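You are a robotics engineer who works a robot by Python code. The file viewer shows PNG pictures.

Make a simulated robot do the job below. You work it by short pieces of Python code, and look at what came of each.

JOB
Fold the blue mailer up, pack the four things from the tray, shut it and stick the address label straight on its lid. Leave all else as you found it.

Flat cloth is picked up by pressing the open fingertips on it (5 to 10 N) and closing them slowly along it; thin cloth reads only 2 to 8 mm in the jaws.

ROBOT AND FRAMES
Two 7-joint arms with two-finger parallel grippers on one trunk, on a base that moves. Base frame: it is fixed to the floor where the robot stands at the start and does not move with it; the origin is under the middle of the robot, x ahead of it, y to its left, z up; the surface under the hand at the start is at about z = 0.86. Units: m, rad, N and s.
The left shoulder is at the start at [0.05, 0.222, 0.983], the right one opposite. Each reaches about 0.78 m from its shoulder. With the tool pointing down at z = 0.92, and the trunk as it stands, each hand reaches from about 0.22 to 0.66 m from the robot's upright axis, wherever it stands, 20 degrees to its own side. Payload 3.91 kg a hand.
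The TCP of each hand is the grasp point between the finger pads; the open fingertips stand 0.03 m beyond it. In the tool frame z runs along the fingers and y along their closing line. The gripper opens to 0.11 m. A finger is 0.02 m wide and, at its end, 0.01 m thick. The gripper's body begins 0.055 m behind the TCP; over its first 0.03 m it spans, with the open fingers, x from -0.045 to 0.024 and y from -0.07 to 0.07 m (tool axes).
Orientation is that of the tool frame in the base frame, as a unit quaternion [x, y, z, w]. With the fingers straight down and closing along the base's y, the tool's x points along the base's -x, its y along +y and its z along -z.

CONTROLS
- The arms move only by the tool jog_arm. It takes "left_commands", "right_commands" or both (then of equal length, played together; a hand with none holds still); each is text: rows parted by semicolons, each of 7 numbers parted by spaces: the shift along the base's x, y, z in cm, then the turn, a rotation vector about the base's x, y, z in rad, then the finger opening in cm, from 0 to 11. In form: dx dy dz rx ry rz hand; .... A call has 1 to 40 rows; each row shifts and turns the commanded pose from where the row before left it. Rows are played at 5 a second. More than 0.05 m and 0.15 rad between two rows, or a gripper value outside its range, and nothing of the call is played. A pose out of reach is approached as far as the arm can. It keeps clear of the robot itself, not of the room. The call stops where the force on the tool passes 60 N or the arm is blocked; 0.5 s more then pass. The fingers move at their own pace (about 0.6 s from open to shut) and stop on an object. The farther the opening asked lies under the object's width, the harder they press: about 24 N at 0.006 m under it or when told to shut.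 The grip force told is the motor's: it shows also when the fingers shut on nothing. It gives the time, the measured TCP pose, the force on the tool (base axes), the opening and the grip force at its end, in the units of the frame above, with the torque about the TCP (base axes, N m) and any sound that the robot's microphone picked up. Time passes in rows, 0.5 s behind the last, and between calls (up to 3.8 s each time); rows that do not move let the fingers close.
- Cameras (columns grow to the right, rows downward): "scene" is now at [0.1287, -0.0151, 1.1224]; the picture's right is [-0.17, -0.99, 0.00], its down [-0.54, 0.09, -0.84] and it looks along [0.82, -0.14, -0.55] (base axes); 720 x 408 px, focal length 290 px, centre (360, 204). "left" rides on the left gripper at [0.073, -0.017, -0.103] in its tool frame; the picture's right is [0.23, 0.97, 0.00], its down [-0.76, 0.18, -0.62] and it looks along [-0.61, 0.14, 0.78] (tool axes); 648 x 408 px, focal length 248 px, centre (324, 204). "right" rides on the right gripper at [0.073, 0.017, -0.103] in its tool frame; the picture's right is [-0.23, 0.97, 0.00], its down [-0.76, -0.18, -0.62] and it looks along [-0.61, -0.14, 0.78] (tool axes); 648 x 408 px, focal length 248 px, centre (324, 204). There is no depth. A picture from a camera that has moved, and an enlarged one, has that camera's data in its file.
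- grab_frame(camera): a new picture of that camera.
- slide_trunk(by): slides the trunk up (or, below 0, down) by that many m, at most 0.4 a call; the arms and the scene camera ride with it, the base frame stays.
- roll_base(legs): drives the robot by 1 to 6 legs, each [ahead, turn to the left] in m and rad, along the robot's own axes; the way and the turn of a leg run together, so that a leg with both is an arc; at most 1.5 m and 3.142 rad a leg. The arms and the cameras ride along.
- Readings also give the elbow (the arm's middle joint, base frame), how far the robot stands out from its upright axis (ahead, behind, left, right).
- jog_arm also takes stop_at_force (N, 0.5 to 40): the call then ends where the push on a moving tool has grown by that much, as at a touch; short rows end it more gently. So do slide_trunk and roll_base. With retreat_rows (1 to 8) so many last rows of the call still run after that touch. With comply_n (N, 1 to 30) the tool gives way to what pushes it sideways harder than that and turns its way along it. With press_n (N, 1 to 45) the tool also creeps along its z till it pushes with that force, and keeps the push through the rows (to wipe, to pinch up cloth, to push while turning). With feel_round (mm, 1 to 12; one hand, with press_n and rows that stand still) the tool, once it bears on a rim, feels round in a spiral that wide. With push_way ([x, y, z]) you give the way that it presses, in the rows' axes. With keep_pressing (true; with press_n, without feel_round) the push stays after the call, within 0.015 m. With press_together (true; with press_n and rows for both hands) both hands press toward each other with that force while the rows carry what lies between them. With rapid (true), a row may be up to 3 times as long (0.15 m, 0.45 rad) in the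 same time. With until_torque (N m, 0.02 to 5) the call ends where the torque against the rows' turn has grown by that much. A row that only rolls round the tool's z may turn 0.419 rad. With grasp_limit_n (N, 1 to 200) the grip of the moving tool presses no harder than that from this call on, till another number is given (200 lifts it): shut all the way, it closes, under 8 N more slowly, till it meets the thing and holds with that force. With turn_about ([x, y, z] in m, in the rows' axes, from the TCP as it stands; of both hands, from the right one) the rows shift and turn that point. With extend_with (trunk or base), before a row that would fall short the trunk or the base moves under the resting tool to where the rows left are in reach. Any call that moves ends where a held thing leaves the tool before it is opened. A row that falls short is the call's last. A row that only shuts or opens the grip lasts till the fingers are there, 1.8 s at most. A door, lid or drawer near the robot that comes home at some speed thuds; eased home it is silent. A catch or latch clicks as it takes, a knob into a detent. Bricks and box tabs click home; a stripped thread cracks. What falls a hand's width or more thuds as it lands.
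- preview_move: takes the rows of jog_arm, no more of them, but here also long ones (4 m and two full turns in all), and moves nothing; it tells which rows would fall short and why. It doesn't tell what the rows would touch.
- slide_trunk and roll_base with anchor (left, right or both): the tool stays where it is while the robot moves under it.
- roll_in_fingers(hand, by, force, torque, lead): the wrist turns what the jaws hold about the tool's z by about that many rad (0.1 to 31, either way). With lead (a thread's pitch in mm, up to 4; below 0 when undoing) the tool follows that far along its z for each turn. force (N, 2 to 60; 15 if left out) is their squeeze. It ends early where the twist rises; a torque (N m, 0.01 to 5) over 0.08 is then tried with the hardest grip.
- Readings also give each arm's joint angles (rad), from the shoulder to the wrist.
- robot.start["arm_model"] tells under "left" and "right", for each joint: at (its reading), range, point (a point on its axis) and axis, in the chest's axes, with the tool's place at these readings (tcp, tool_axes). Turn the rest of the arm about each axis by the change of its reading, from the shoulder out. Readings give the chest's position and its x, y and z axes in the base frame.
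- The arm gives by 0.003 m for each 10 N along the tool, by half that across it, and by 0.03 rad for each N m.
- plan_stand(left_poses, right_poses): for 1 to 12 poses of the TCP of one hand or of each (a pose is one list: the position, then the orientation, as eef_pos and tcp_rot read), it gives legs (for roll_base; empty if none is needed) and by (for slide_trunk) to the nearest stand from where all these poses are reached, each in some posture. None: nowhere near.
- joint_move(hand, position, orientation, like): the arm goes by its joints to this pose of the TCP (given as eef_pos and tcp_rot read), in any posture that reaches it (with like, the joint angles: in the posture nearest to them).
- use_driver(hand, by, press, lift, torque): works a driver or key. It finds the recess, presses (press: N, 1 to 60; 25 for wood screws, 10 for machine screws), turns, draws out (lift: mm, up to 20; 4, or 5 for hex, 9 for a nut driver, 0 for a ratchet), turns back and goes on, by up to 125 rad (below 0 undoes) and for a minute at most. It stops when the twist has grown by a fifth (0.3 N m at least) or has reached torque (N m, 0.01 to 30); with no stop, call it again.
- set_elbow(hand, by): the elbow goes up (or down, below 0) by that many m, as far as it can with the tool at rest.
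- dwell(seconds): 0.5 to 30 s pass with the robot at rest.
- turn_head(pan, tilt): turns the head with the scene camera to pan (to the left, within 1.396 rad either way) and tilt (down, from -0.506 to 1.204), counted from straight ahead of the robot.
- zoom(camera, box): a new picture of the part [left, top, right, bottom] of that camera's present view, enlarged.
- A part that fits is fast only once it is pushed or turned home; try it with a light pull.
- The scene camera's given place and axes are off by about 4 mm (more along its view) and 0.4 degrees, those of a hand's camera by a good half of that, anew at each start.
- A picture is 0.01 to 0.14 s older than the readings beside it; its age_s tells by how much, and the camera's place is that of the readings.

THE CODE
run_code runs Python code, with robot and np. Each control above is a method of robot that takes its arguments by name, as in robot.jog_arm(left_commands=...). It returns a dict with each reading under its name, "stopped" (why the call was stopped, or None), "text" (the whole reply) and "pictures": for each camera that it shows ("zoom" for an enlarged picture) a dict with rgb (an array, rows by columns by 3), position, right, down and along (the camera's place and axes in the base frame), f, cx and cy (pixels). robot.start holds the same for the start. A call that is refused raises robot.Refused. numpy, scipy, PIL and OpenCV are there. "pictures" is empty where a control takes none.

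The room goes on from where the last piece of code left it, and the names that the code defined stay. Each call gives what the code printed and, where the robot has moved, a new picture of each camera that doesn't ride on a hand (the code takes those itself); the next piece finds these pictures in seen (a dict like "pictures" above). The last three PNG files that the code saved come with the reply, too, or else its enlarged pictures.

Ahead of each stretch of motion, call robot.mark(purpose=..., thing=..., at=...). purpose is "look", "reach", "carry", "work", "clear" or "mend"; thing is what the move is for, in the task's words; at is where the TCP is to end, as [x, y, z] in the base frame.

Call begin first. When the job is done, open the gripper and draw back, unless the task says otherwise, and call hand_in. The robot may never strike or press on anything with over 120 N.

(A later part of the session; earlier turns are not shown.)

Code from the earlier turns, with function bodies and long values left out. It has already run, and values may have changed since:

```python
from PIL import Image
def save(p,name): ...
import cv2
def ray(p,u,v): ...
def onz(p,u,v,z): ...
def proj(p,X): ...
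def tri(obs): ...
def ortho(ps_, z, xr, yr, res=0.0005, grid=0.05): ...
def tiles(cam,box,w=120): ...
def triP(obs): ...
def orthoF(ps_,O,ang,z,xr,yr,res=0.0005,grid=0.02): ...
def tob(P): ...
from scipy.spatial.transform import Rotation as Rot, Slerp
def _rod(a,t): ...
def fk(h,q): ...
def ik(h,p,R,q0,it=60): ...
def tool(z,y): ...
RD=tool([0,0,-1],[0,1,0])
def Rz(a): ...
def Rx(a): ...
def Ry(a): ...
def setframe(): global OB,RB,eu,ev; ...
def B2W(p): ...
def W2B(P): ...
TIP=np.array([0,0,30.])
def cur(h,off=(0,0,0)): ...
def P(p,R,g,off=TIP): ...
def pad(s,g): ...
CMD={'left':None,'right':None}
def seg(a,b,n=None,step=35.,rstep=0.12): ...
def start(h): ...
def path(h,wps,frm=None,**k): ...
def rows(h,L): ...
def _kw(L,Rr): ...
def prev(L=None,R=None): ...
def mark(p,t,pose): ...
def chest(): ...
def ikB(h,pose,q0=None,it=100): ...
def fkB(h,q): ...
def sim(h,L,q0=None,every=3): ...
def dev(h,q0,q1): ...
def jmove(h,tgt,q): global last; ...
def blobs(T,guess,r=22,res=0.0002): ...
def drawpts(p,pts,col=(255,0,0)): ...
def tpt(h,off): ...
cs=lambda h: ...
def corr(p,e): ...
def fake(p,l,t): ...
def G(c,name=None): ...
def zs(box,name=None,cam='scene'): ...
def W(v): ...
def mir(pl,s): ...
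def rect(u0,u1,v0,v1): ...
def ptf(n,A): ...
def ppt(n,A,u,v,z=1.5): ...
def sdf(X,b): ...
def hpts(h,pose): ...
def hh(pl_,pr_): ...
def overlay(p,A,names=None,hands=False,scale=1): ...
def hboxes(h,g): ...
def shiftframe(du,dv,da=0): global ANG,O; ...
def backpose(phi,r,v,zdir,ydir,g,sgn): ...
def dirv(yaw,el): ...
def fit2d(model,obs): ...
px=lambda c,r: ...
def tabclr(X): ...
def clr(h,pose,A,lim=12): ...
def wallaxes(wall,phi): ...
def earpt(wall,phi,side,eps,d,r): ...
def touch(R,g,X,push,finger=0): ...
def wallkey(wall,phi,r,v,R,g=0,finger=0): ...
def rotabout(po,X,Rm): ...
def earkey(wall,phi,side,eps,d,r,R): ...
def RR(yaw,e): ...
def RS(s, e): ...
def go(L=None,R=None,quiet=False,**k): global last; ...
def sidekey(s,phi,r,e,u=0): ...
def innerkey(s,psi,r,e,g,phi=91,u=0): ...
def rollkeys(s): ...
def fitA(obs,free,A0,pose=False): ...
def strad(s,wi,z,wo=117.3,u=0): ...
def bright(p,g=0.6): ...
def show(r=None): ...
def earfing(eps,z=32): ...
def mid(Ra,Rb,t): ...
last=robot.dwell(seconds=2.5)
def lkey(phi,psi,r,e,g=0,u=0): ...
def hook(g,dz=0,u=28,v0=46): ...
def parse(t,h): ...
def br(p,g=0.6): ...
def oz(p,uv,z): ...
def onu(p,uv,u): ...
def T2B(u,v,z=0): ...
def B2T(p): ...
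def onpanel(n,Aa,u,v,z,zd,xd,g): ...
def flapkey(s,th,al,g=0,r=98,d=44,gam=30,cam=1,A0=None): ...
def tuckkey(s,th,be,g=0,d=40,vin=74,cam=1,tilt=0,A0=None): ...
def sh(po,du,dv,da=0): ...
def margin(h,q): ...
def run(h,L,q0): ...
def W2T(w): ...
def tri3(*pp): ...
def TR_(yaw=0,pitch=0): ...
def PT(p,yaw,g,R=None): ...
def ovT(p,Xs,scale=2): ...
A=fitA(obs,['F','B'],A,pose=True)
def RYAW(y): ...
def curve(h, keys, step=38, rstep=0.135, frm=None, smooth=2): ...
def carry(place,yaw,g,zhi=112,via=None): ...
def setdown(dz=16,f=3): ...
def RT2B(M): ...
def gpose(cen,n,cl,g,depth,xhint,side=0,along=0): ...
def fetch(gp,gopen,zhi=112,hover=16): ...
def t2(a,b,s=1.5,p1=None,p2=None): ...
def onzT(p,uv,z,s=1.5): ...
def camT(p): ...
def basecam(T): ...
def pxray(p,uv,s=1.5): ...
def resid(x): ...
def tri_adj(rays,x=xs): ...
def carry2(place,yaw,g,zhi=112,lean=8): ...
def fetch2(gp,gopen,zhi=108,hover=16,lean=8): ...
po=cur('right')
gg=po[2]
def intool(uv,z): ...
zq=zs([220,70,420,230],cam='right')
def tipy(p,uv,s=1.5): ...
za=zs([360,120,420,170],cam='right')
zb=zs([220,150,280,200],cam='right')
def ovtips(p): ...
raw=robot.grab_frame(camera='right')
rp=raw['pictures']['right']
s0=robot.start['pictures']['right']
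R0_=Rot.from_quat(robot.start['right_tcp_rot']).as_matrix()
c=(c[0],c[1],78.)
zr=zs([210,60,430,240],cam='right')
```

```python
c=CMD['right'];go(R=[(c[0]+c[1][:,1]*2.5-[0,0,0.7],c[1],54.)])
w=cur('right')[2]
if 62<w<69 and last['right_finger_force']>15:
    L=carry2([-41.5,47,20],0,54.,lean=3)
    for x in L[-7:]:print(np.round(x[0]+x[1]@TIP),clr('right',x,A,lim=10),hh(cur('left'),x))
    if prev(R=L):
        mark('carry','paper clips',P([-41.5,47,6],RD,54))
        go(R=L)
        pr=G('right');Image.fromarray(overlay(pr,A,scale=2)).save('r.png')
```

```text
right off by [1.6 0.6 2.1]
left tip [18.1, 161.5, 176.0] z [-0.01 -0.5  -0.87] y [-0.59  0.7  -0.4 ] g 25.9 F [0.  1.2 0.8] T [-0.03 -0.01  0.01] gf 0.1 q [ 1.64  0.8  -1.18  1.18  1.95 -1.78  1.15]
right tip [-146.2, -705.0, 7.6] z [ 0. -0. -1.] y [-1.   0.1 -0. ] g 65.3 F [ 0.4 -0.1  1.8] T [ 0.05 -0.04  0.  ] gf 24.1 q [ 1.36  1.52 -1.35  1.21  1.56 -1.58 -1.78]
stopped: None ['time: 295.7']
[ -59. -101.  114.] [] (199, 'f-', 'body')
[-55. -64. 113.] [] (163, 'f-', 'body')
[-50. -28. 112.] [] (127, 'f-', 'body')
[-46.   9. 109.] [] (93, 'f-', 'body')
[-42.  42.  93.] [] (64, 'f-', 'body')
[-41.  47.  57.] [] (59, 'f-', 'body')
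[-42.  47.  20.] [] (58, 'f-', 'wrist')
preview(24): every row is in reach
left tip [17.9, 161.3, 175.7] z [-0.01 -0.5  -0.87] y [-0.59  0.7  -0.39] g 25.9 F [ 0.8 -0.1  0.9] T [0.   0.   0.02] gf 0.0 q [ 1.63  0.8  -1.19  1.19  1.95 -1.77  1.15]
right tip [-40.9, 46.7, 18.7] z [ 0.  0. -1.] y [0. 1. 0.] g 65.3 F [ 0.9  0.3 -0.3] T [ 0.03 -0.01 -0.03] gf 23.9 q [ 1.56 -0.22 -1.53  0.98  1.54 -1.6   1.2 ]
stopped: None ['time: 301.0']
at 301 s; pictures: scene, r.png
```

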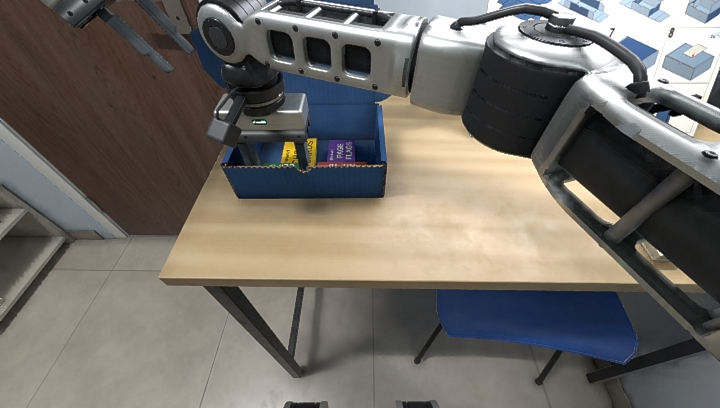

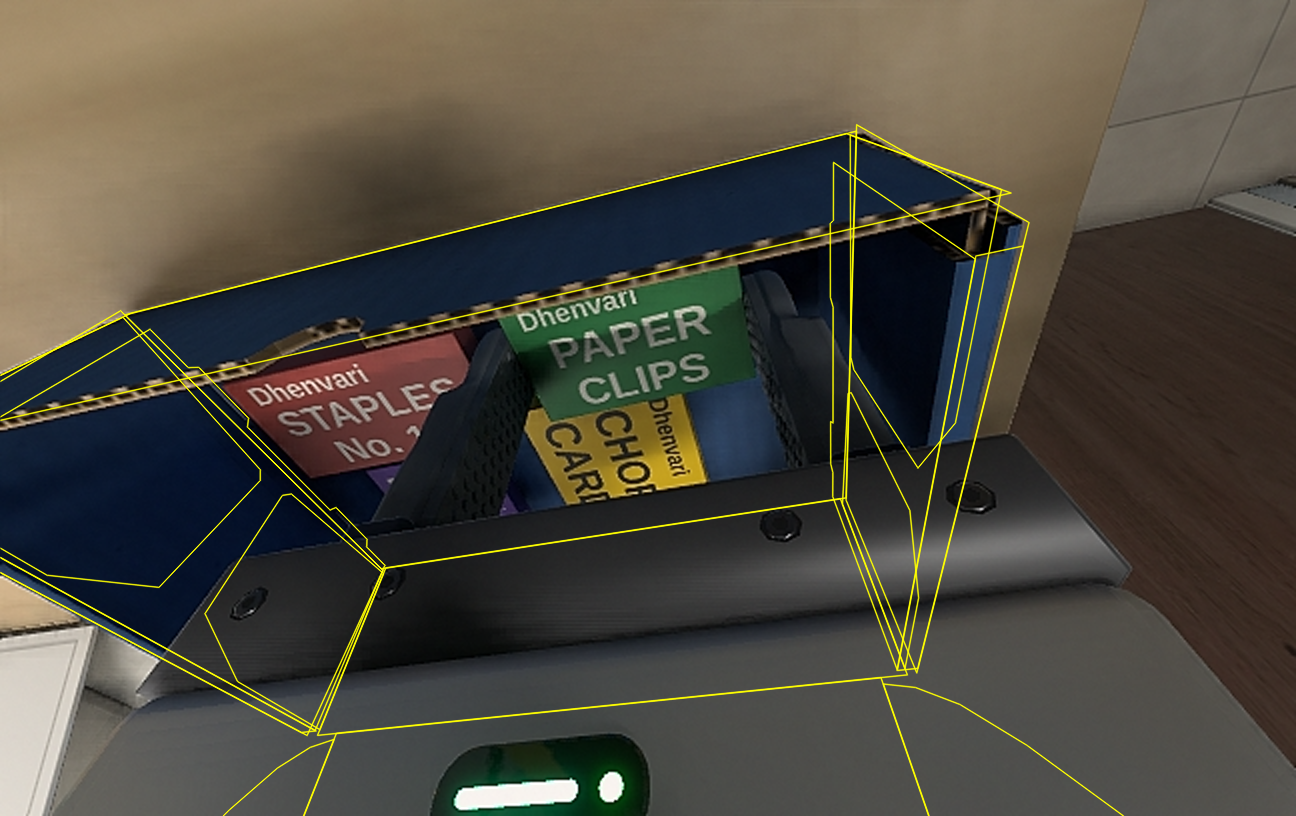

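```python
print('green far edge',oz(pr,(377,188),25.5),oz(pr,(273,211),25.5))
setdown(dz=17,f=3.5)
A.update(F=86.5)
hr=cur('right')
for tilt,vin,d in[(10,78,44),(14,76,42)]:
    print(tilt)
    tk=[tuckkey(1,1,b,g=0,d=d,vin=vin,cam=-1,tilt=tilt) for b in(0,25,50,75,90,108)]
    for k,Aa in tk:print(np.round(k[0]+k[1]@TIP),clr('left',k,Aa,lim=12),clr('right',hr,Aa,lim=25)[-2:],hh(k,hr))
    lw=tuckkey(1,1,0,g=26,d=d,vin=118,cam=-1,tilt=tilt)[0]
    q=sim('left',path('left',[lw]),every=20)
    sim('left',[k for k,_ in tk],q,every=5)
z1=zs([170,0,440,120]);Image.fromarray(np.vstack([np.asarray(z1['rgb']),overlay(z1,A)])).save('a.png')
pl=G('left');Image.fromarray(overlay(pl,A,scale=2)).save('l.png')
```

```text
green far edge [-20.3  78.7  25.5] [-17.7  12.1  25.5]
left tip [18.0, 161.3, 176.1] z [-0.01 -0.5  -0.87] y [-0.59  0.7  -0.39] g 25.9 F [0.6 0.5 0.1] T [-0.    0.01  0.01] gf 0.1 q [ 1.63  0.8  -1.19  1.19  1.95 -1.77  1.15]
right tip [-42.0, 47.6, 6.5] z [-0.  0. -1.] y [0. 1. 0.] g 65.3 F [-0.5  0.6  0.2] T [-0.03  0.02  0.  ] gf 23.6 q [ 1.54 -0.22 -1.54  0.99  1.52 -1.58  1.21]
stopped: stopped in row 2 (right hand): the force on the tool changed by as much as was asked; the commanded pose now lies on the row's line, as far along as the tool got ['time: 302.4']
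tip [-42.   47.6   6.5]
10
[ 85.  78. 263.] ['f+/tuck -2', 'f-/tuck -2'] ['f+/table 7', 'f-/table 6'] (73, 'f+', 'wrist')
[ 66.  78. 259.] ['f+/tuck -2', 'f-/tuck -2'] ['f+/table 7', 'f-/table 6'] (50, 'f+', 'wrist')
[ 51.  78. 248.] ['f+/tuck -1', 'f-/tuck -2'] ['f+/table 7', 'f-/table 6'] (35, 'f+', 'wrist')
[ 41.  78. 232.] ['f+/tuck -2', 'f-/tuck -2'] ['f+/table 7', 'f-/table 6'] (27, 'f+', 'wrist')
[ 39.  78. 220.] ['f+/tuck -2', 'f-/tuck -2'] ['f+/table 7', 'f-/table 6'] (27, 'f+', 'wrist')
[ 41.  78. 207.] ['f+/tuck -1', 'f-/tuck -2', 'xbox/fL 6'] ['f+/table 7', 'f-/table 6'] (27, 'f-', 'wrist')
0 [ 1.64  0.75 -1.18  1.08  2.   -1.8   1.2 ] err 0.0000 elbow [-226.  337.  256.]
10 [ 1.55  0.55 -0.99  0.53  2.48 -1.72  1.84] err 0.0000 elbow [-191.  288.  237.]
0 [ 1.5   0.55 -0.98  0.7   2.49 -1.58  1.91] err 0.0000 elbow [-192.  290.  226.]
5 [ 0.89  0.73 -0.51  1.35  2.4  -1.19  0.1 ] err 0.0001 elbow [-266.  338.  104.]
14
[ 85.  76. 261.] ['f+/tuck -2', 'f-/tuck -2'] ['f+/table 7', 'f-/table 6'] (72, 'f+', 'wrist')
[ 67.  76. 257.] ['f+/tuck -2', 'f-/tuck -2'] ['f+/table 7', 'f-/table 6'] (48, 'f+', 'wrist')
[ 52.  76. 247.] ['f+/tuck -2', 'f-/tuck -2'] ['f+/table 7', 'f-/table 6'] (33, 'f+', 'wrist')
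[ 43.  76. 231.] ['f+/tuck -2', 'f-/tuck -2'] ['f+/table 7', 'f-/table 6'] (26, 'f+', 'wrist')
[ 41.  76. 220.] ['f+/tuck -2', 'f-/tuck -2'] ['f+/table 7', 'f-/table 6'] (26, 'f+', 'wrist')
[ 43.  76. 207.] ['f+/tuck -2', 'f-/tuck -2', 'xbox/fL 9'] ['f+/table 7', 'f-/table 6'] (26, 'f-', 'wrist')
0 [ 1.64  0.75 -1.18  1.08  2.   -1.79  1.2 ] err 0.0000 elbow [-226.  337.  256.]
10 [ 1.58  0.54 -1.01  0.51  2.43 -1.74  1.85] err 0.0000 elbow [-190.  285.  246.]
0 [ 1.54  0.54 -1.01  0.69  2.44 -1.6   1.92] err 0.0000 elbow [-191.  287.  234.]
5 [ 0.85  0.75 -0.5   1.42  2.39 -1.09  0.12] err 0.0000 elbow [-276.  343.   98.]
at 302 s; pictures: scene, a.png, l.png
```

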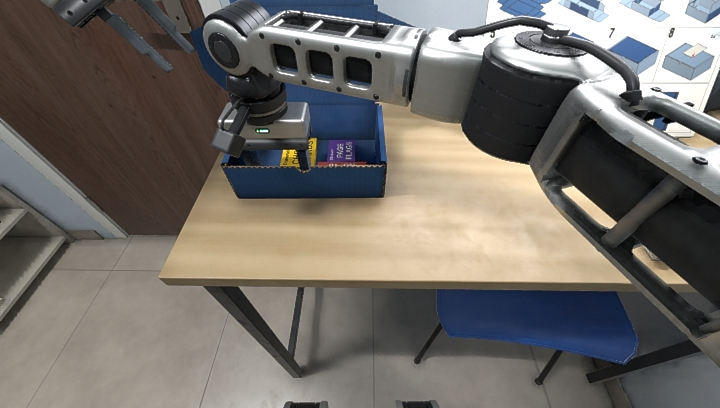

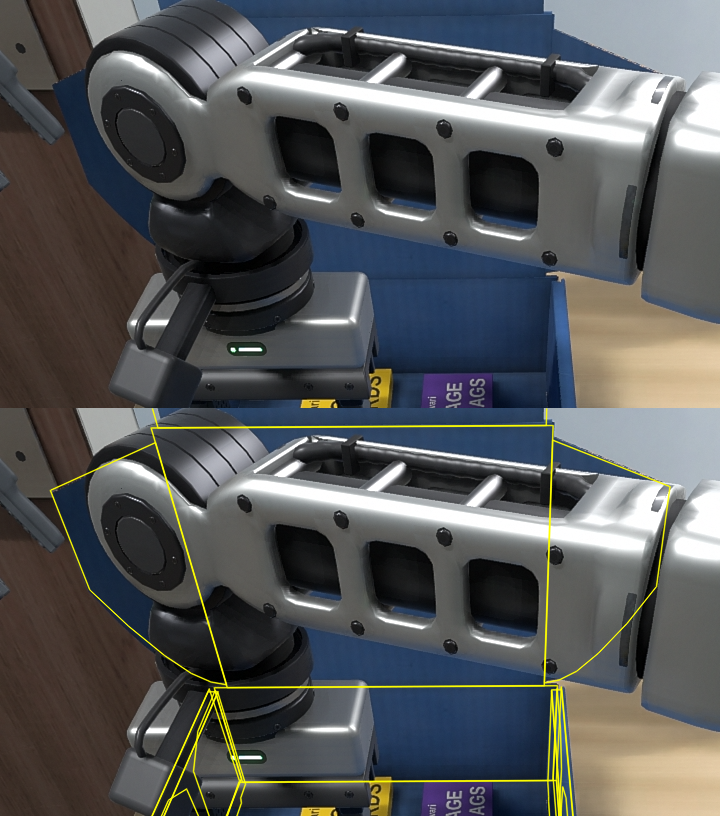

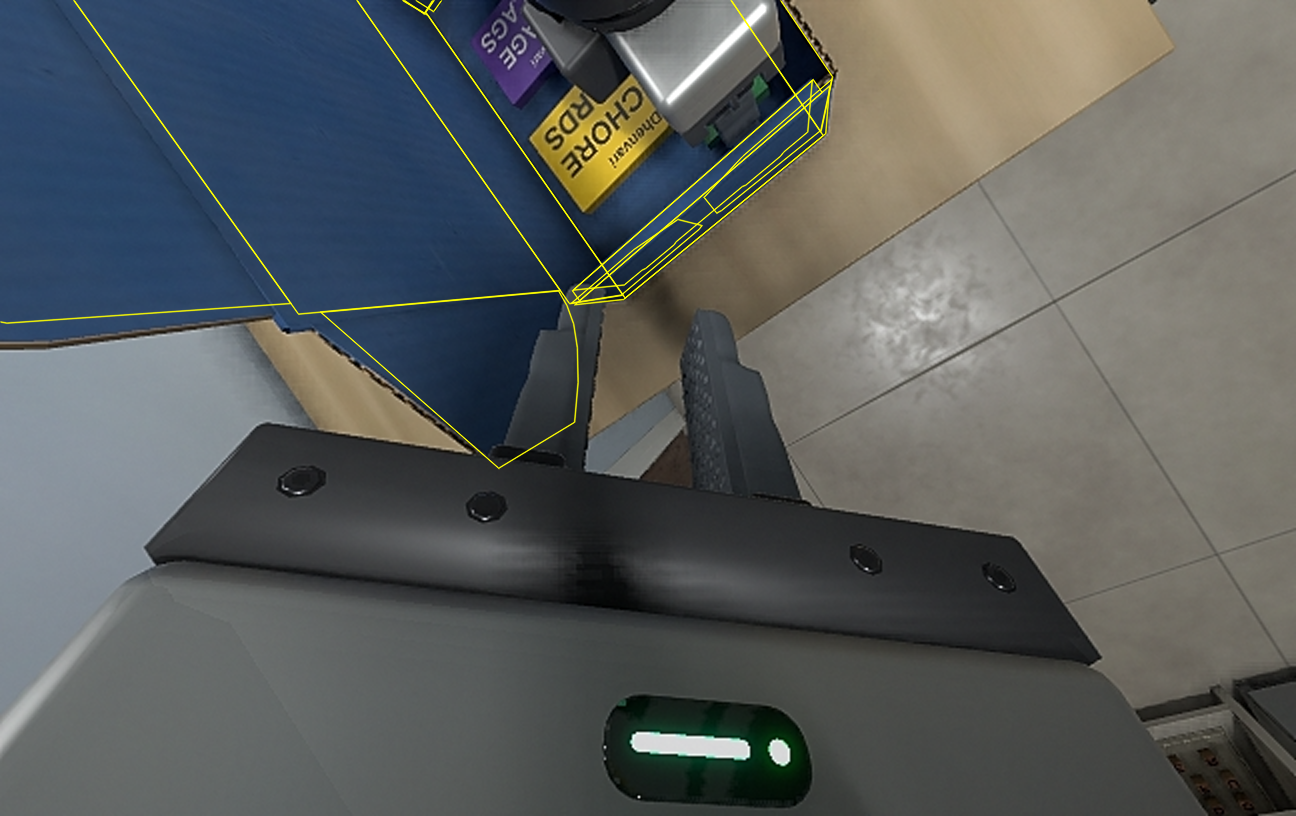

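```python
obs=[(pl,'lid',(291.5,103.5),(142.5,165)),(pl,'fL',(285,103.5),(158.5,165.5)),(z1,'lid',(291.5,-103.5),(554,14)),(z1,'fL',(263,168),(53,87)),(z1,'fL',(210,168),(91,184)),(z1,'B',(147,-112),(556,277))]
A=fitA(obs,['B','lid'],A)
Image.fromarray(overlay(pl,A,scale=2)).save('l.png')
tkk=dict(d=43,cam=-1,tilt=13)
lw=tuckkey(1,A['lid'],0,g=30,vin=116,**tkk)[0]
w1=P([52,168,245],mid(CMD['left'][1],lw[1],0.65),28)
LL=curve('left',[w1,lw],step=30)
for w in LL:print(np.round(w[0]+w[1]@TIP),clr('left',w,A,lim=14))
prev(L=LL)
```

```text
{'B': 88.9, 'lid': -4.6} [] res [ 1.1 -0.6 -1.5 -1.9 -0.8  0.3  0.5 -3.9 -0.2 -1.7  1.   1.8]
[ 23. 161. 187.] []
[ 27. 162. 197.] []
[ 32. 163. 208.] []
[ 38. 164. 218.] []
[ 44. 163. 228.] []
[ 51. 161. 237.] []
[ 60. 155. 245.] []
[ 70. 145. 252.] []
[ 82. 131. 256.] []
[ 94. 116. 261.] []
preview(10): every row is in reach
at 302 s; pictures: scene, l.png
```

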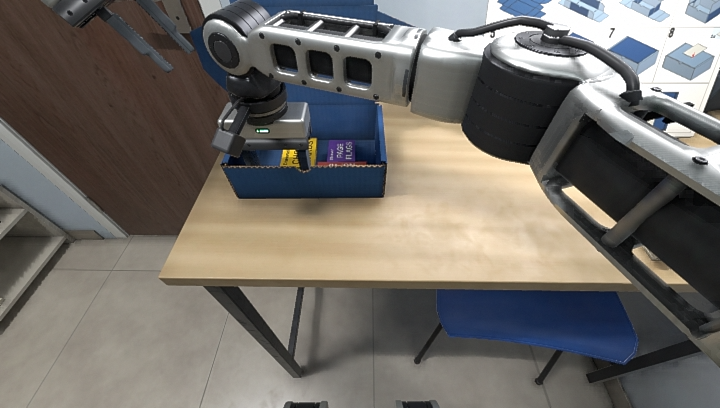

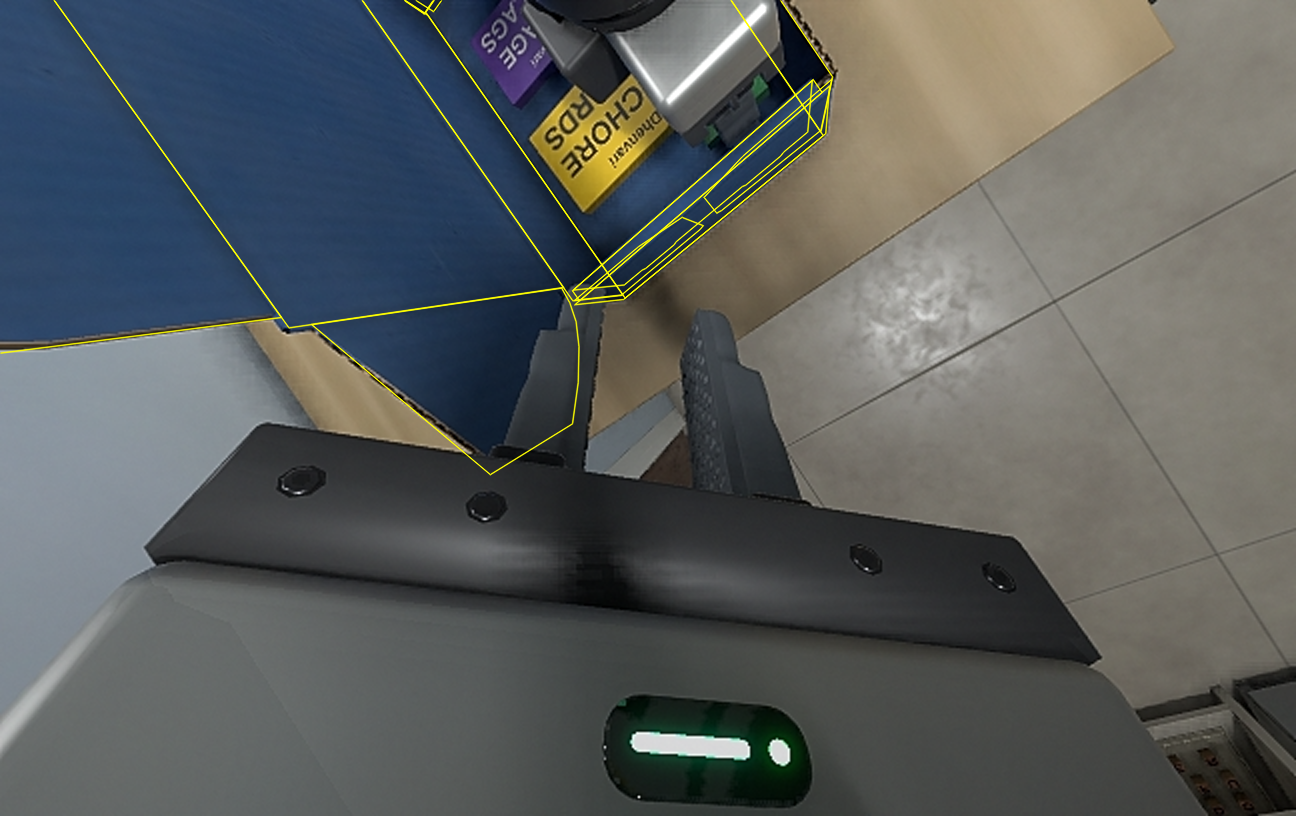

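```python
A.update(B=87.5,lid=-2.9)
c=CMD['right'];mark('work','mailer',c)
b=(c[0]-[0,0,3.5],c[1],c[2])
go(R=[b,b],press_n=12,keep_pressing=True,quiet=True)
lw=tuckkey(1,A['lid'],0,g=30,vin=116,**tkk)[0]
LL=curve('left',[w1,lw],step=30)
mark('reach','tuck flap of the lid',tuckkey(1,A['lid'],0,g=30,vin=76,**tkk)[0])
go(L=LL)
pl=G('left');Image.fromarray(overlay(pl,A,scale=2)).save('l.png')
```

```text
left off by [-1.5  0.2 -2.1]
left tip [93.5, 116.2, 258.9] z [-0.02 -0.97 -0.23] y [-1.   -0.    0.08] g 30.0 F [ 0.3 -0.3  0.5] T [ 0.01  0.   -0.02] gf 0.1 q [ 1.62  0.43 -0.96  0.28  2.36 -1.84  1.82]
right tip [-41.7, 47.8, 6.3] z [ 0.  0. -1.] y [0. 1. 0.] g 65.3 F [ 0.2  0.4 12.5] T [-0.17  0.14  0.02] gf 23.5 q [ 1.53 -0.22 -1.54  0.98  1.52 -1.58  1.2 ]
stopped: None ['time: 306.0', 'right_still pressing with: 12']
at 306 s; pictures: scene, l.png
```

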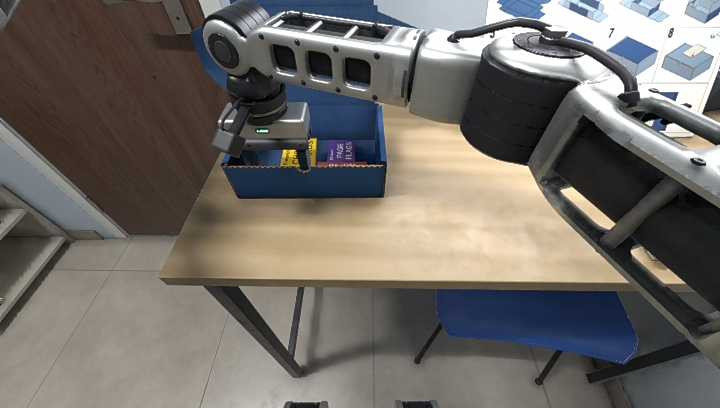

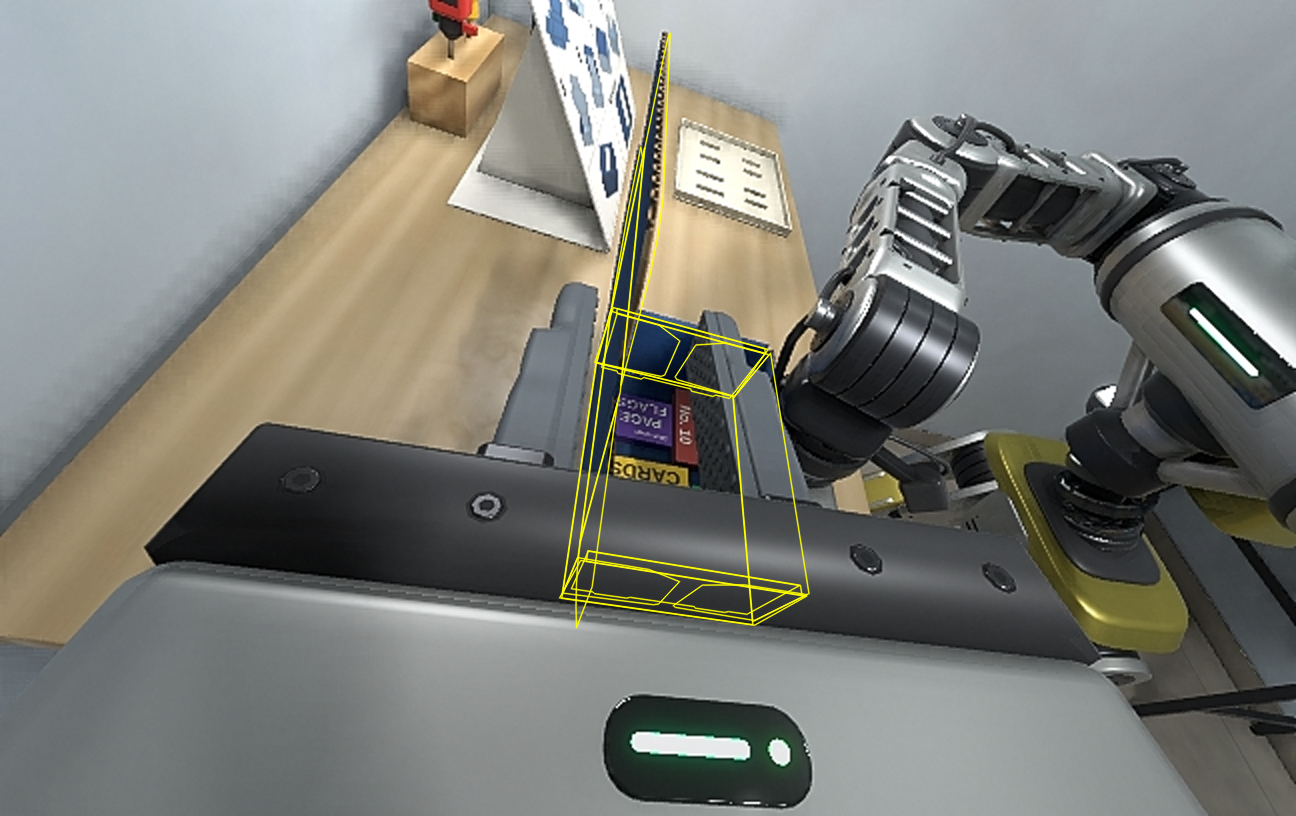

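```python
CMD['left']=LL[-1]
th=A['lid']
k0=tuckkey(1,th,0,g=24,vin=76,**tkk)[0];k1=(k0[0],k0[1],0.)
go(L=path('left',[k0],step=22)+[k1])
print(last['left_finger_force'],cur('left')[2])
if 1.5<cur('left')[2]<4.5:
    CMD['left']=k1
    L=[tuckkey(1,th,b,g=0,vin=76,**tkk)[0] for b in np.linspace(0,54,9)[1:]]
    mark('work','tuck flap of the lid',tuckkey(1,th,106,g=0,vin=76,**tkk)[0])
    go(L=L)
    pl=G('left');Image.fromarray(overlay(pl,dict(A,tuck=54),scale=2)).save('l.png')
```

```text
left tip [94.7, 75.4, 261.6] z [-0.02 -0.97 -0.23] y [-1.    0.    0.08] g 2.0 F [ 0.  -1.3  2.7] T [0.06 0.05 0.03] gf 24.1 q [ 1.56  0.47 -0.97  0.53  2.4  -1.68  1.92]
right tip [-41.7, 47.8, 6.3] z [ 0.  0. -1.] y [0. 1. 0.] g 65.3 F [ 0.4  1.  11.8] T [-0.2   0.12  0.01] gf 23.9 q [ 1.53 -0.22 -1.54  0.98  1.51 -1.58  1.2 ]
stopped: None ['time: 307.8', 'right_still pressing with: 12']
24.1 2.0
left tip [58.1, 76.3, 247.9] z [ 0.17 -0.97 -0.15] y [-0.66  0.   -0.75] g 2.0 F [-1.3  0.2  4. ] T [ 0.09  0.21 -0.07] gf 23.3 q [ 1.23  0.78 -0.77  1.25  2.37 -1.24  1.23]
right tip [-41.6, 47.8, 6.3] z [ 0.  0. -1.] y [0. 1. 0.] g 65.3 F [ 0.4  0.2 11.3] T [-0.19  0.11  0.05] gf 23.9 q [ 1.54 -0.22 -1.53  0.98  1.52 -1.59  1.2 ]
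stopped: None ['time: 309.8', 'right_still pressing with: 12']
at 310 s; pictures: scene, l.png
```

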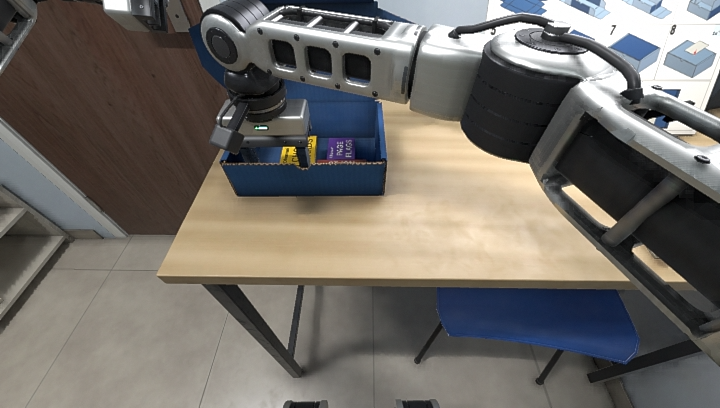

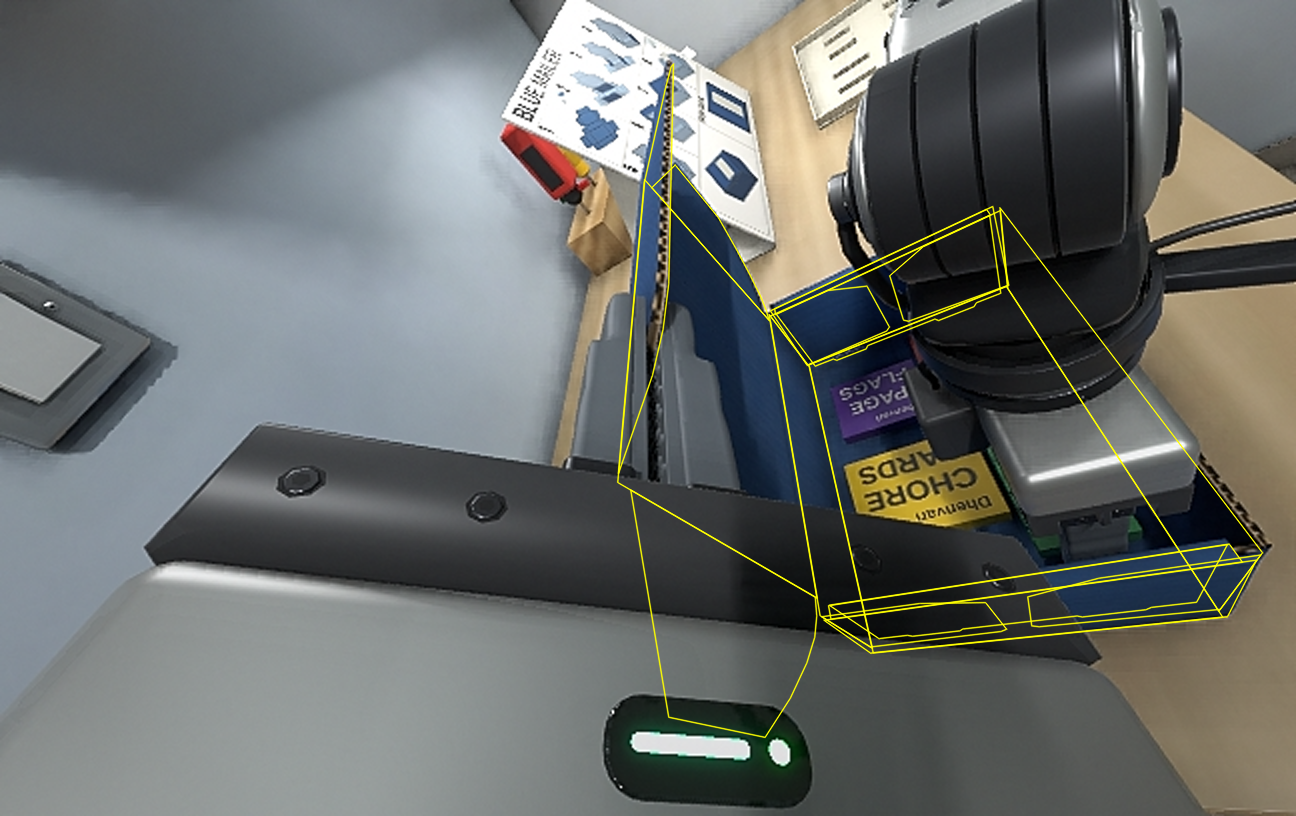

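```python
def onv(p,uv,v):
    d=np.array(p['along'])+np.array(p['right'])*(uv[0]-p['cx'])/p['f']+np.array(p['down'])*(uv[1]-p['cy'])/p['f']
    o=W2B(p['position']);d=RB.T@d;return np.round(o+d*(v-o[1])/d[1],1)
for v in(60,45,30):print(v,onv(pl,(414,100),v),onv(pl,(424,125),v),onv(pl,(427,70),v))
for b in(54,70,85,95,106):print(b,np.round(ppt('tuck',dict(A,tuck=b),359,0)))
print(fkB('right',last['right_joint angles'])[2].round())
```

```text
60 [ -0.6  60.  247.9] [1.000e-01 6.000e+01 2.299e+02] [-11.2  60.  259.2]
45 [  0.   45.  238.4] [  0.8  45.  218.3] [-11.8  45.  251. ]
30 [  0.7  30.  228.9] [  1.6  30.  206.7] [-12.4  30.  242.8]
54 [ 40.   0. 263.]
70 [ 30.   0. 247.]
85 [ 24.   0. 230.]
95 [ 23.   0. 219.]
106 [ 24.   0. 206.]
[[-449. -236.  229.]
 [-449. -300.  229.]
 [-362. -280.  226.]
 [-163. -213.  221.]
 [-112. -134.  222.]
 [ -42.   49.  226.]
 [ -42.   49.  171.]]
at 310 s; pictures: none, as the robot has not moved
```

```python
tk=lambda b,g=0,vin=76: tuckkey(1,th,b,g=g,vin=vin,**tkk)[0]
L=[tk(b) for b in np.linspace(54,106,9)[1:]]+[tk(106)]*4+[tk(b) for b in np.linspace(106,62,7)[1:]]
go(L=L)
mark('clear','tuck flap of the lid',tk(60,26,122))
go(L=[tk(61,14),tk(60,26,80),tk(60,26,100),tk(60,26,124)])
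pl=G('left');Image.fromarray(overlay(pl,dict(A,tuck=56),scale=2)).save('l.png')
```

```text
left tip [54.7, 75.7, 241.6] z [ 0.19 -0.97 -0.13] y [-0.55  0.   -0.84] g 2.0 F [1.4 0.6 3.3] T [ 0.06 -0.14 -0.04] gf 23.7 q [ 1.16  0.79 -0.71  1.31  2.35 -1.2   1.09]
right tip [-41.7, 47.7, 6.2] z [ 0.  0. -1.] y [0. 1. 0.] g 65.3 F [-0.2 -0.5 11.2] T [-0.18  0.08 -0.01] gf 24.4 q [ 1.54 -0.22 -1.54  0.98  1.52 -1.59  1.21]
stopped: None ['time: 313.8', 'right_still pressing with: 12']
left tip [56.5, 124.3, 244.4] z [ 0.19 -0.97 -0.12] y [-0.57 -0.   -0.82] g 26.1 F [0.  0.  0.2] T [ 0.01 -0.05 -0.01] gf 0.1 q [ 1.18  0.82 -0.68  1.19  2.39 -1.34  1.06]
right tip [-41.6, 47.8, 6.2] z [ 0.  0. -1.] y [0. 1. 0.] g 65.3 F [-0.7  0.7 11.6] T [-0.15  0.08  0.02] gf 23.9 q [ 1.54 -0.22 -1.54  0.98  1.52 -1.59  1.21]
stopped: None ['time: 315.0', 'right_still pressing with: 12']
at 315 s; pictures: scene, l.png
```

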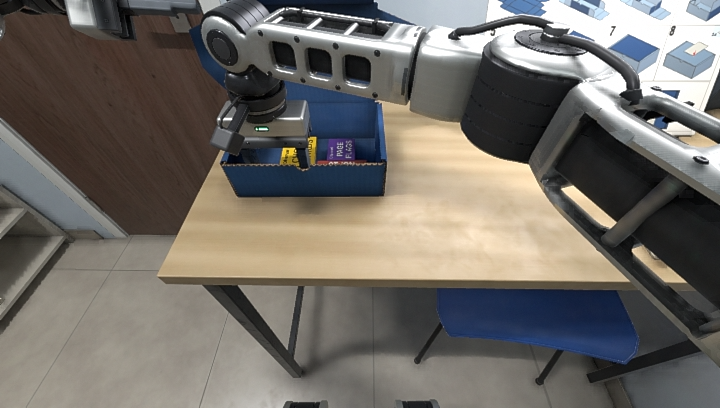

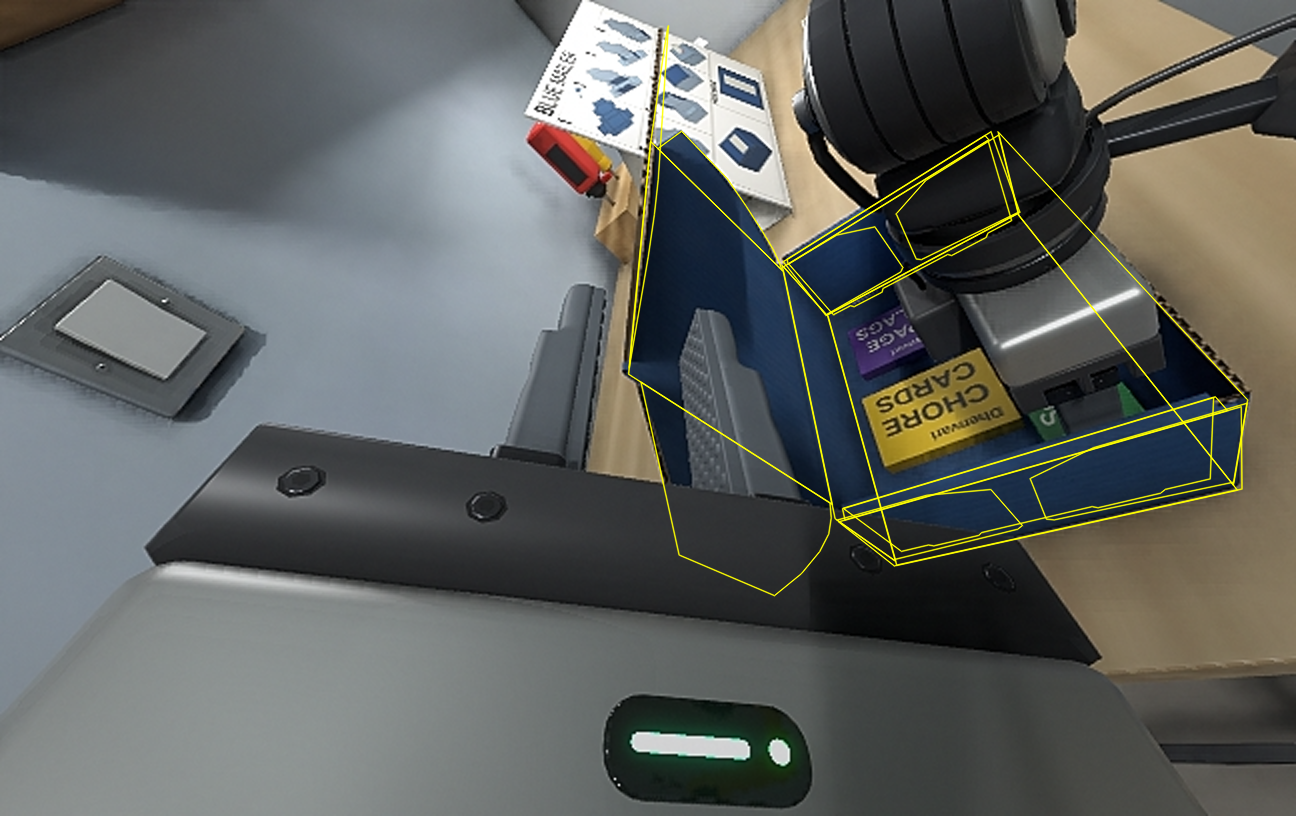

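```python
A.update(tuck=55)
th=A['lid']
def fk_(s,t,a,g=0,back=0,**k):
    kw=dict(r=103,d=44,gam=32,cam=-1);kw.update(k);po,Aa=flapkey(s,t,a,g=g,**kw);return (po[0]-po[1][:,2]*back,po[1],po[2]),Aa
seq=[(th,0,24,45),(th,0,0,0),(th+1,30,0,0),(th+2,60,0,0),(th+4,92,0,0),(20,97,0,0),(35,97,0,0),(52,94,0,0),(52,92,14,38)]
def boardclr(h,po):
    # board face: u=142 at the table, leaning back; v -635..-205; top 270
    d=1e3
    for k,X in hpts(h,po).items():
        T=np.array([B2T(x) for x in X]);du_=(142+T[:,2]*0.25)-T[:,0];dv_=T[:,1]+205;dz_=T[:,2]-275;dv2=-635-T[:,1]
        e=np.sqrt(np.maximum(du_,0)**2+np.maximum(dv_,0)**2+np.maximum(dz_,0)**2+np.maximum(dv2,0)**2);d=min(d,e.min())
    return round(d)
for s,h,q0 in((1,'left',[1.7,0.55,-1.25,0.82,1.9,-1.78,-1.18]),(-1,'right',[1.72,0.43,-1.35,0.98,1.97,-1.6,-0.91])):
    q=q0
    for t,a,g_,bk in seq:
        po,Aa=fk_(s,t,a,g_,bk);q,e=ikB(h,po,q)
        print(h,(round(t),a),np.round(po[0]+po[1]@TIP),np.round(q,2),'%.3f'%e,[c for c in clr(h,po,Aa,lim=12) if not(c.startswith(('f+/fL','f-/fL','f+/fR','f-/fR')))],boardclr(h,po) if s<0 else '')
for t,a,g_,bk in seq[3:]:print(hh(fk_(1,t,a,g_,bk)[0],fk_(-1,t,a,g_,bk)[0]))
# board corners from the left camera and the scene camera
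zb_=zs([250,0,410,125],cam='left');save(zb_,'a.png')
```

```text
left (-3, 0) [ 90. 171. 215.] [ 1.81  0.39 -1.15  0.33  1.75 -1.99 -1.39] 0.016 [] 
left (-3, 0) [ 87. 148. 177.] [ 1.75  0.33 -1.16  0.28  1.75 -1.94 -1.43] 0.000 [] 
left (-2, 30) [ 63. 142. 179.] [ 1.59  0.75 -1.1   1.22  1.75 -1.62 -0.5 ] 0.000 [] 
left (-1, 60) [ 45. 126. 180.] [ 1.63  0.84 -1.17  1.61  1.53 -1.51  0.25] 0.000 [] 
left (1, 92) [ 36. 102. 178.] [ 1.7   0.72 -1.28  1.76  1.27 -1.66  1.01] 0.000 ['body/tuck 11'] 
left (20, 97) [  5.  98. 160.] [ 1.63  0.85 -1.35  2.18  0.9  -1.59  1.39] 0.000 ['body/tuck 6', 'xbox/tuck 12'] 
left (35, 97) [-15.  98. 138.] [ 1.5   0.92 -1.48  2.41  0.45 -1.58  1.59] 0.000 ['body/tuck 6', 'xbox/tuck 12'] 
left (52, 94) [-30. 100. 108.] [ 1.3   0.96 -1.72  2.48 -0.23 -1.56  1.72] 0.000 ['body/tuck 9'] 
left (52, 92) [-67. 101. 114.] [ 1.25  0.95 -1.73  2.51 -0.32 -1.61  1.69] 0.026 [] 
right (-3, 0) [  90. -171.  215.] [ 1.83  0.16 -1.35  0.37  2.   -1.81 -1.15] 0.000 [] 42
right (-3, 0) [  87. -148.  177.] [ 1.74  0.24 -1.35  0.61  2.   -1.69 -1.04] 0.000 [] 33
right (-2, 30) [  63. -142.  179.] [ 1.78  0.52 -1.43  1.29  1.86 -1.36 -0.21] 0.000 [] 82
right (-1, 60) [  45. -126.  180.] [ 1.91  0.5  -1.57  1.56  1.62 -1.29  0.59] 0.000 [] 135
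right (1, 92) [  36. -102.  178.] [ 2.01  0.29 -1.68  1.55  1.48 -1.45  1.31] 0.000 ['body/tuck 11'] 188
right (20, 97) [  5. -98. 160.] [ 2.06  0.29 -1.81  1.93  1.12 -1.46  1.83] 0.000 ['body/tuck 6', 'xbox/tuck 12'] 212
right (35, 97) [-15. -98. 138.] [ 2.04  0.21 -1.96  2.12  0.79 -1.59  2.17] 0.000 ['body/tuck 6', 'xbox/tuck 12'] 221
right (52, 94) [ -30. -100.  108.] [ 1.95  0.05 -2.2   2.19  0.44 -1.84  2.43] 0.000 ['body/tuck 9'] 225
right (52, 92) [ -67. -101.  114.] [ 1.95  0.02 -2.17  2.3   0.48 -1.95  2.45] 0.000 [] 244
(178, 'body', 'body')
(84, 'body', 'body')
(61, 'body', 'body')
(61, 'body', 'body')
(74, 'body', 'body')
(82, 'body', 'body')
at 315 s; pictures: a.png
```

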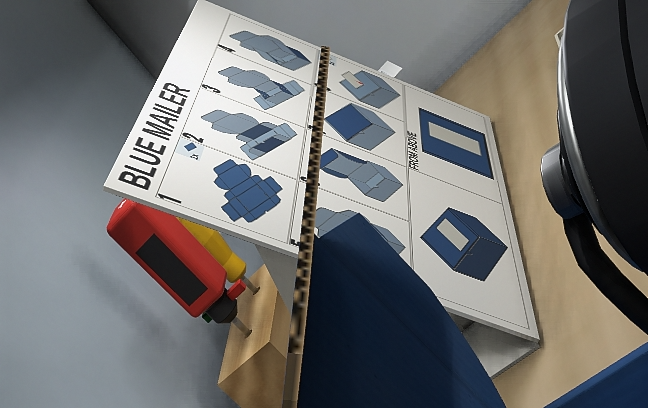

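```python
def onvT(p,uv,v):
    c,R=camT(p);d=R@np.array([(uv[0]-p['cx'])/p['f'],(uv[1]-p['cy'])/p['f'],1]);return np.round(c+d*(v-c[1])/d[1],1)
print(onzT(zb_,(540,340),2,s=1),onvT(zb_,(540,340),-205),onvT(zb_,(103,188),-205),onzT(zb_,(491,115),2,s=1))
for up in(70,110,140):
  print('up',up)
  for s,h,q0 in((1,'left',[1.7,0.55,-1.25,0.82,1.9,-1.78,-1.18]),(-1,'right',[1.72,0.43,-1.35,0.98,1.97,-1.6,-0.91])):
    q=q0
    for i,(t,a,g_,bk) in enumerate(seq):
        po,Aa=fk_(s,t,a,g_,bk,gam=36);q,e=ikB(h,(po[0]-[0,0,up],po[1],po[2]),q)
        if i in(0,1,4,7,8):print('  ',h,(round(t),a),np.round(q,2),'%.3f'%e,[c for c in clr(h,po,Aa,lim=12) if not(c.startswith(('f+/fL','f-/fL','f+/fR','f-/fR')))] if up==70 else '')
```

```text
[ 147.  -214.7    2. ] [ 145.1 -205.     7.7] [ 294.9 -205.   264.9] [ 143.1 -640.9    2. ]
up 70
   left (-3, 0) [ 1.71  0.33 -1.27  0.14  1.88 -1.91 -1.58] 0.002 []
   left (-3, 0) [ 1.58  0.48 -1.23  0.54  1.92 -1.78 -1.38] 0.000 []
   left (1, 92) [ 1.63  0.8  -1.44  1.91  1.12 -1.46  1.14] 0.000 []
   left (52, 94) [ 1.18  0.89 -1.91  2.31 -0.56 -1.57  1.9 ] 0.000 []
   left (52, 92) [ 1.15  0.93 -1.97  2.43 -0.65 -1.64  1.85] 0.000 []
   right (-3, 0) [ 1.65  0.35 -1.32  0.7   2.03 -1.63 -1.09] 0.000 []
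   right (-3, 0) [ 1.58  0.34 -1.34  0.79  2.01 -1.53 -1.05] 0.000 []
   right (1, 92) [ 1.84  0.32 -1.69  1.69  1.22 -1.42  1.46] 0.000 []
   right (52, 94) [ 1.65  0.03 -2.29  2.05  0.14 -1.96  2.4 ] 0.000 []
   right (52, 92) [ 1.82 -0.2  -2.44  2.16  0.43 -2.01  2.71] 0.000 []
up 110
   left (-3, 0) [ 1.61  0.42 -1.26  0.32  1.91 -1.83 -1.53] 0.000 
   left (-3, 0) [ 1.51  0.5  -1.25  0.58  1.93 -1.71 -1.41] 0.000 
   left (1, 92) [ 1.53  0.81 -1.46  1.93  1.03 -1.41  1.17] 0.000 
   left (52, 94) [ 1.05  0.87 -1.9   2.21 -0.66 -1.54  1.95] 0.000 
   left (52, 92) [ 1.02  0.91 -1.96  2.31 -0.75 -1.6   1.91] 0.000 
   right (-3, 0) [ 1.58  0.38 -1.33  0.76  2.01 -1.56 -1.11] 0.000 
   right (-3, 0) [ 1.51  0.36 -1.35  0.82  1.99 -1.47 -1.08] 0.000 
   right (1, 92) [ 1.73  0.33 -1.69  1.71  1.11 -1.41  1.49] 0.000 
   right (52, 94) [ 1.49  0.05 -2.31  1.96  0.   -1.96  2.36] 0.000 
   right (52, 92) [ 1.18  0.23 -2.06  2.06 -0.4  -2.01  1.95] 0.000 
up 140
   left (-3, 0) [ 1.55  0.45 -1.26  0.38  1.92 -1.78 -1.54] 0.000 
   left (-3, 0) [ 1.45  0.5  -1.25  0.58  1.93 -1.66 -1.44] 0.000 
   left (1, 92) [ 1.45  0.81 -1.46  1.93  0.95 -1.38  1.18] 0.000 
   left (52, 94) [ 0.96  0.84 -1.87  2.12 -0.74 -1.51  1.99] 0.000 
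   left (52, 92) [ 0.92  0.88 -1.93  2.22 -0.82 -1.57  1.94] 0.000 
   right (-3, 0) [ 1.52  0.39 -1.34  0.79  2.   -1.51 -1.13] 0.000 
   right (-3, 0) [ 1.46  0.36 -1.36  0.82  1.98 -1.43 -1.12] 0.000 
   right (1, 92) [ 1.65  0.33 -1.69  1.71  1.02 -1.4   1.51] 0.000 
   right (52, 94) [ 1.38  0.07 -2.3   1.88 -0.1  -1.94  2.33] 0.000 
   right (52, 92) [ 1.16  0.2  -2.13  1.98 -0.4  -1.99  2.04] 0.000
at 315 s; pictures: none, as the robot has not moved
```

```python
c=cur('right');mark('clear','paper clips',(c[0]+[0,0,110],c[1],74))
go(R=[(CMD['right'][0]+[0,0,4],CMD['right'][1],74.)])
last=robot.slide_trunk(by=0.11,anchor='left');show()
print(np.round(CMD['left'][0],1),np.round(cur('left')[0],1))
CMD['right']=cur('right')[:2]+(74.,)
pr=G('right','r.png')
```

```text
left tip [56.7, 124.2, 242.3] z [ 0.19 -0.97 -0.12] y [-0.57 -0.01 -0.82] g 26.1 F [-1.  -0.3 -0.4] T [0.01 0.01 0.  ] gf 0.1 q [ 1.18  0.82 -0.68  1.19  2.39 -1.34  1.06]
right tip [-41.2, 47.3, 3.9] z [ 0. -0. -1.] y [ 0.  1. -0.] g 74.3 F [0.5 0.2 0. ] T [-0.02  0.01  0.  ] gf 0.1 q [ 1.54 -0.22 -1.54  0.98  1.51 -1.59  1.21]
stopped: None ['time: 315.7']
left tip [56.3, 123.5, 242.6] z [ 0.19 -0.97 -0.12] y [-0.57 -0.01 -0.82] g 26.1 F [-0.5  0.5 -0.5] T [ 0.01 -0.01 -0.01] gf 0.0 q [ 0.95  0.81 -0.67  1.17  2.41 -1.31  0.83]
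right tip [-40.3, 47.6, 113.6] z [ 0. -0. -1.] y [ 0.  1. -0.] g 74.3 F [-0.2  0.7  0. ] T [-0.01 -0.01  0.  ] gf 0.1 q [ 1.54 -0.22 -1.54  0.98  1.52 -1.58  1.21]
stopped: None ['time: 318.1']
[ 50.2 153.2 247.1] [ 50.8 152.8 246.3]
at 318 s; pictures: scene, r.png
```

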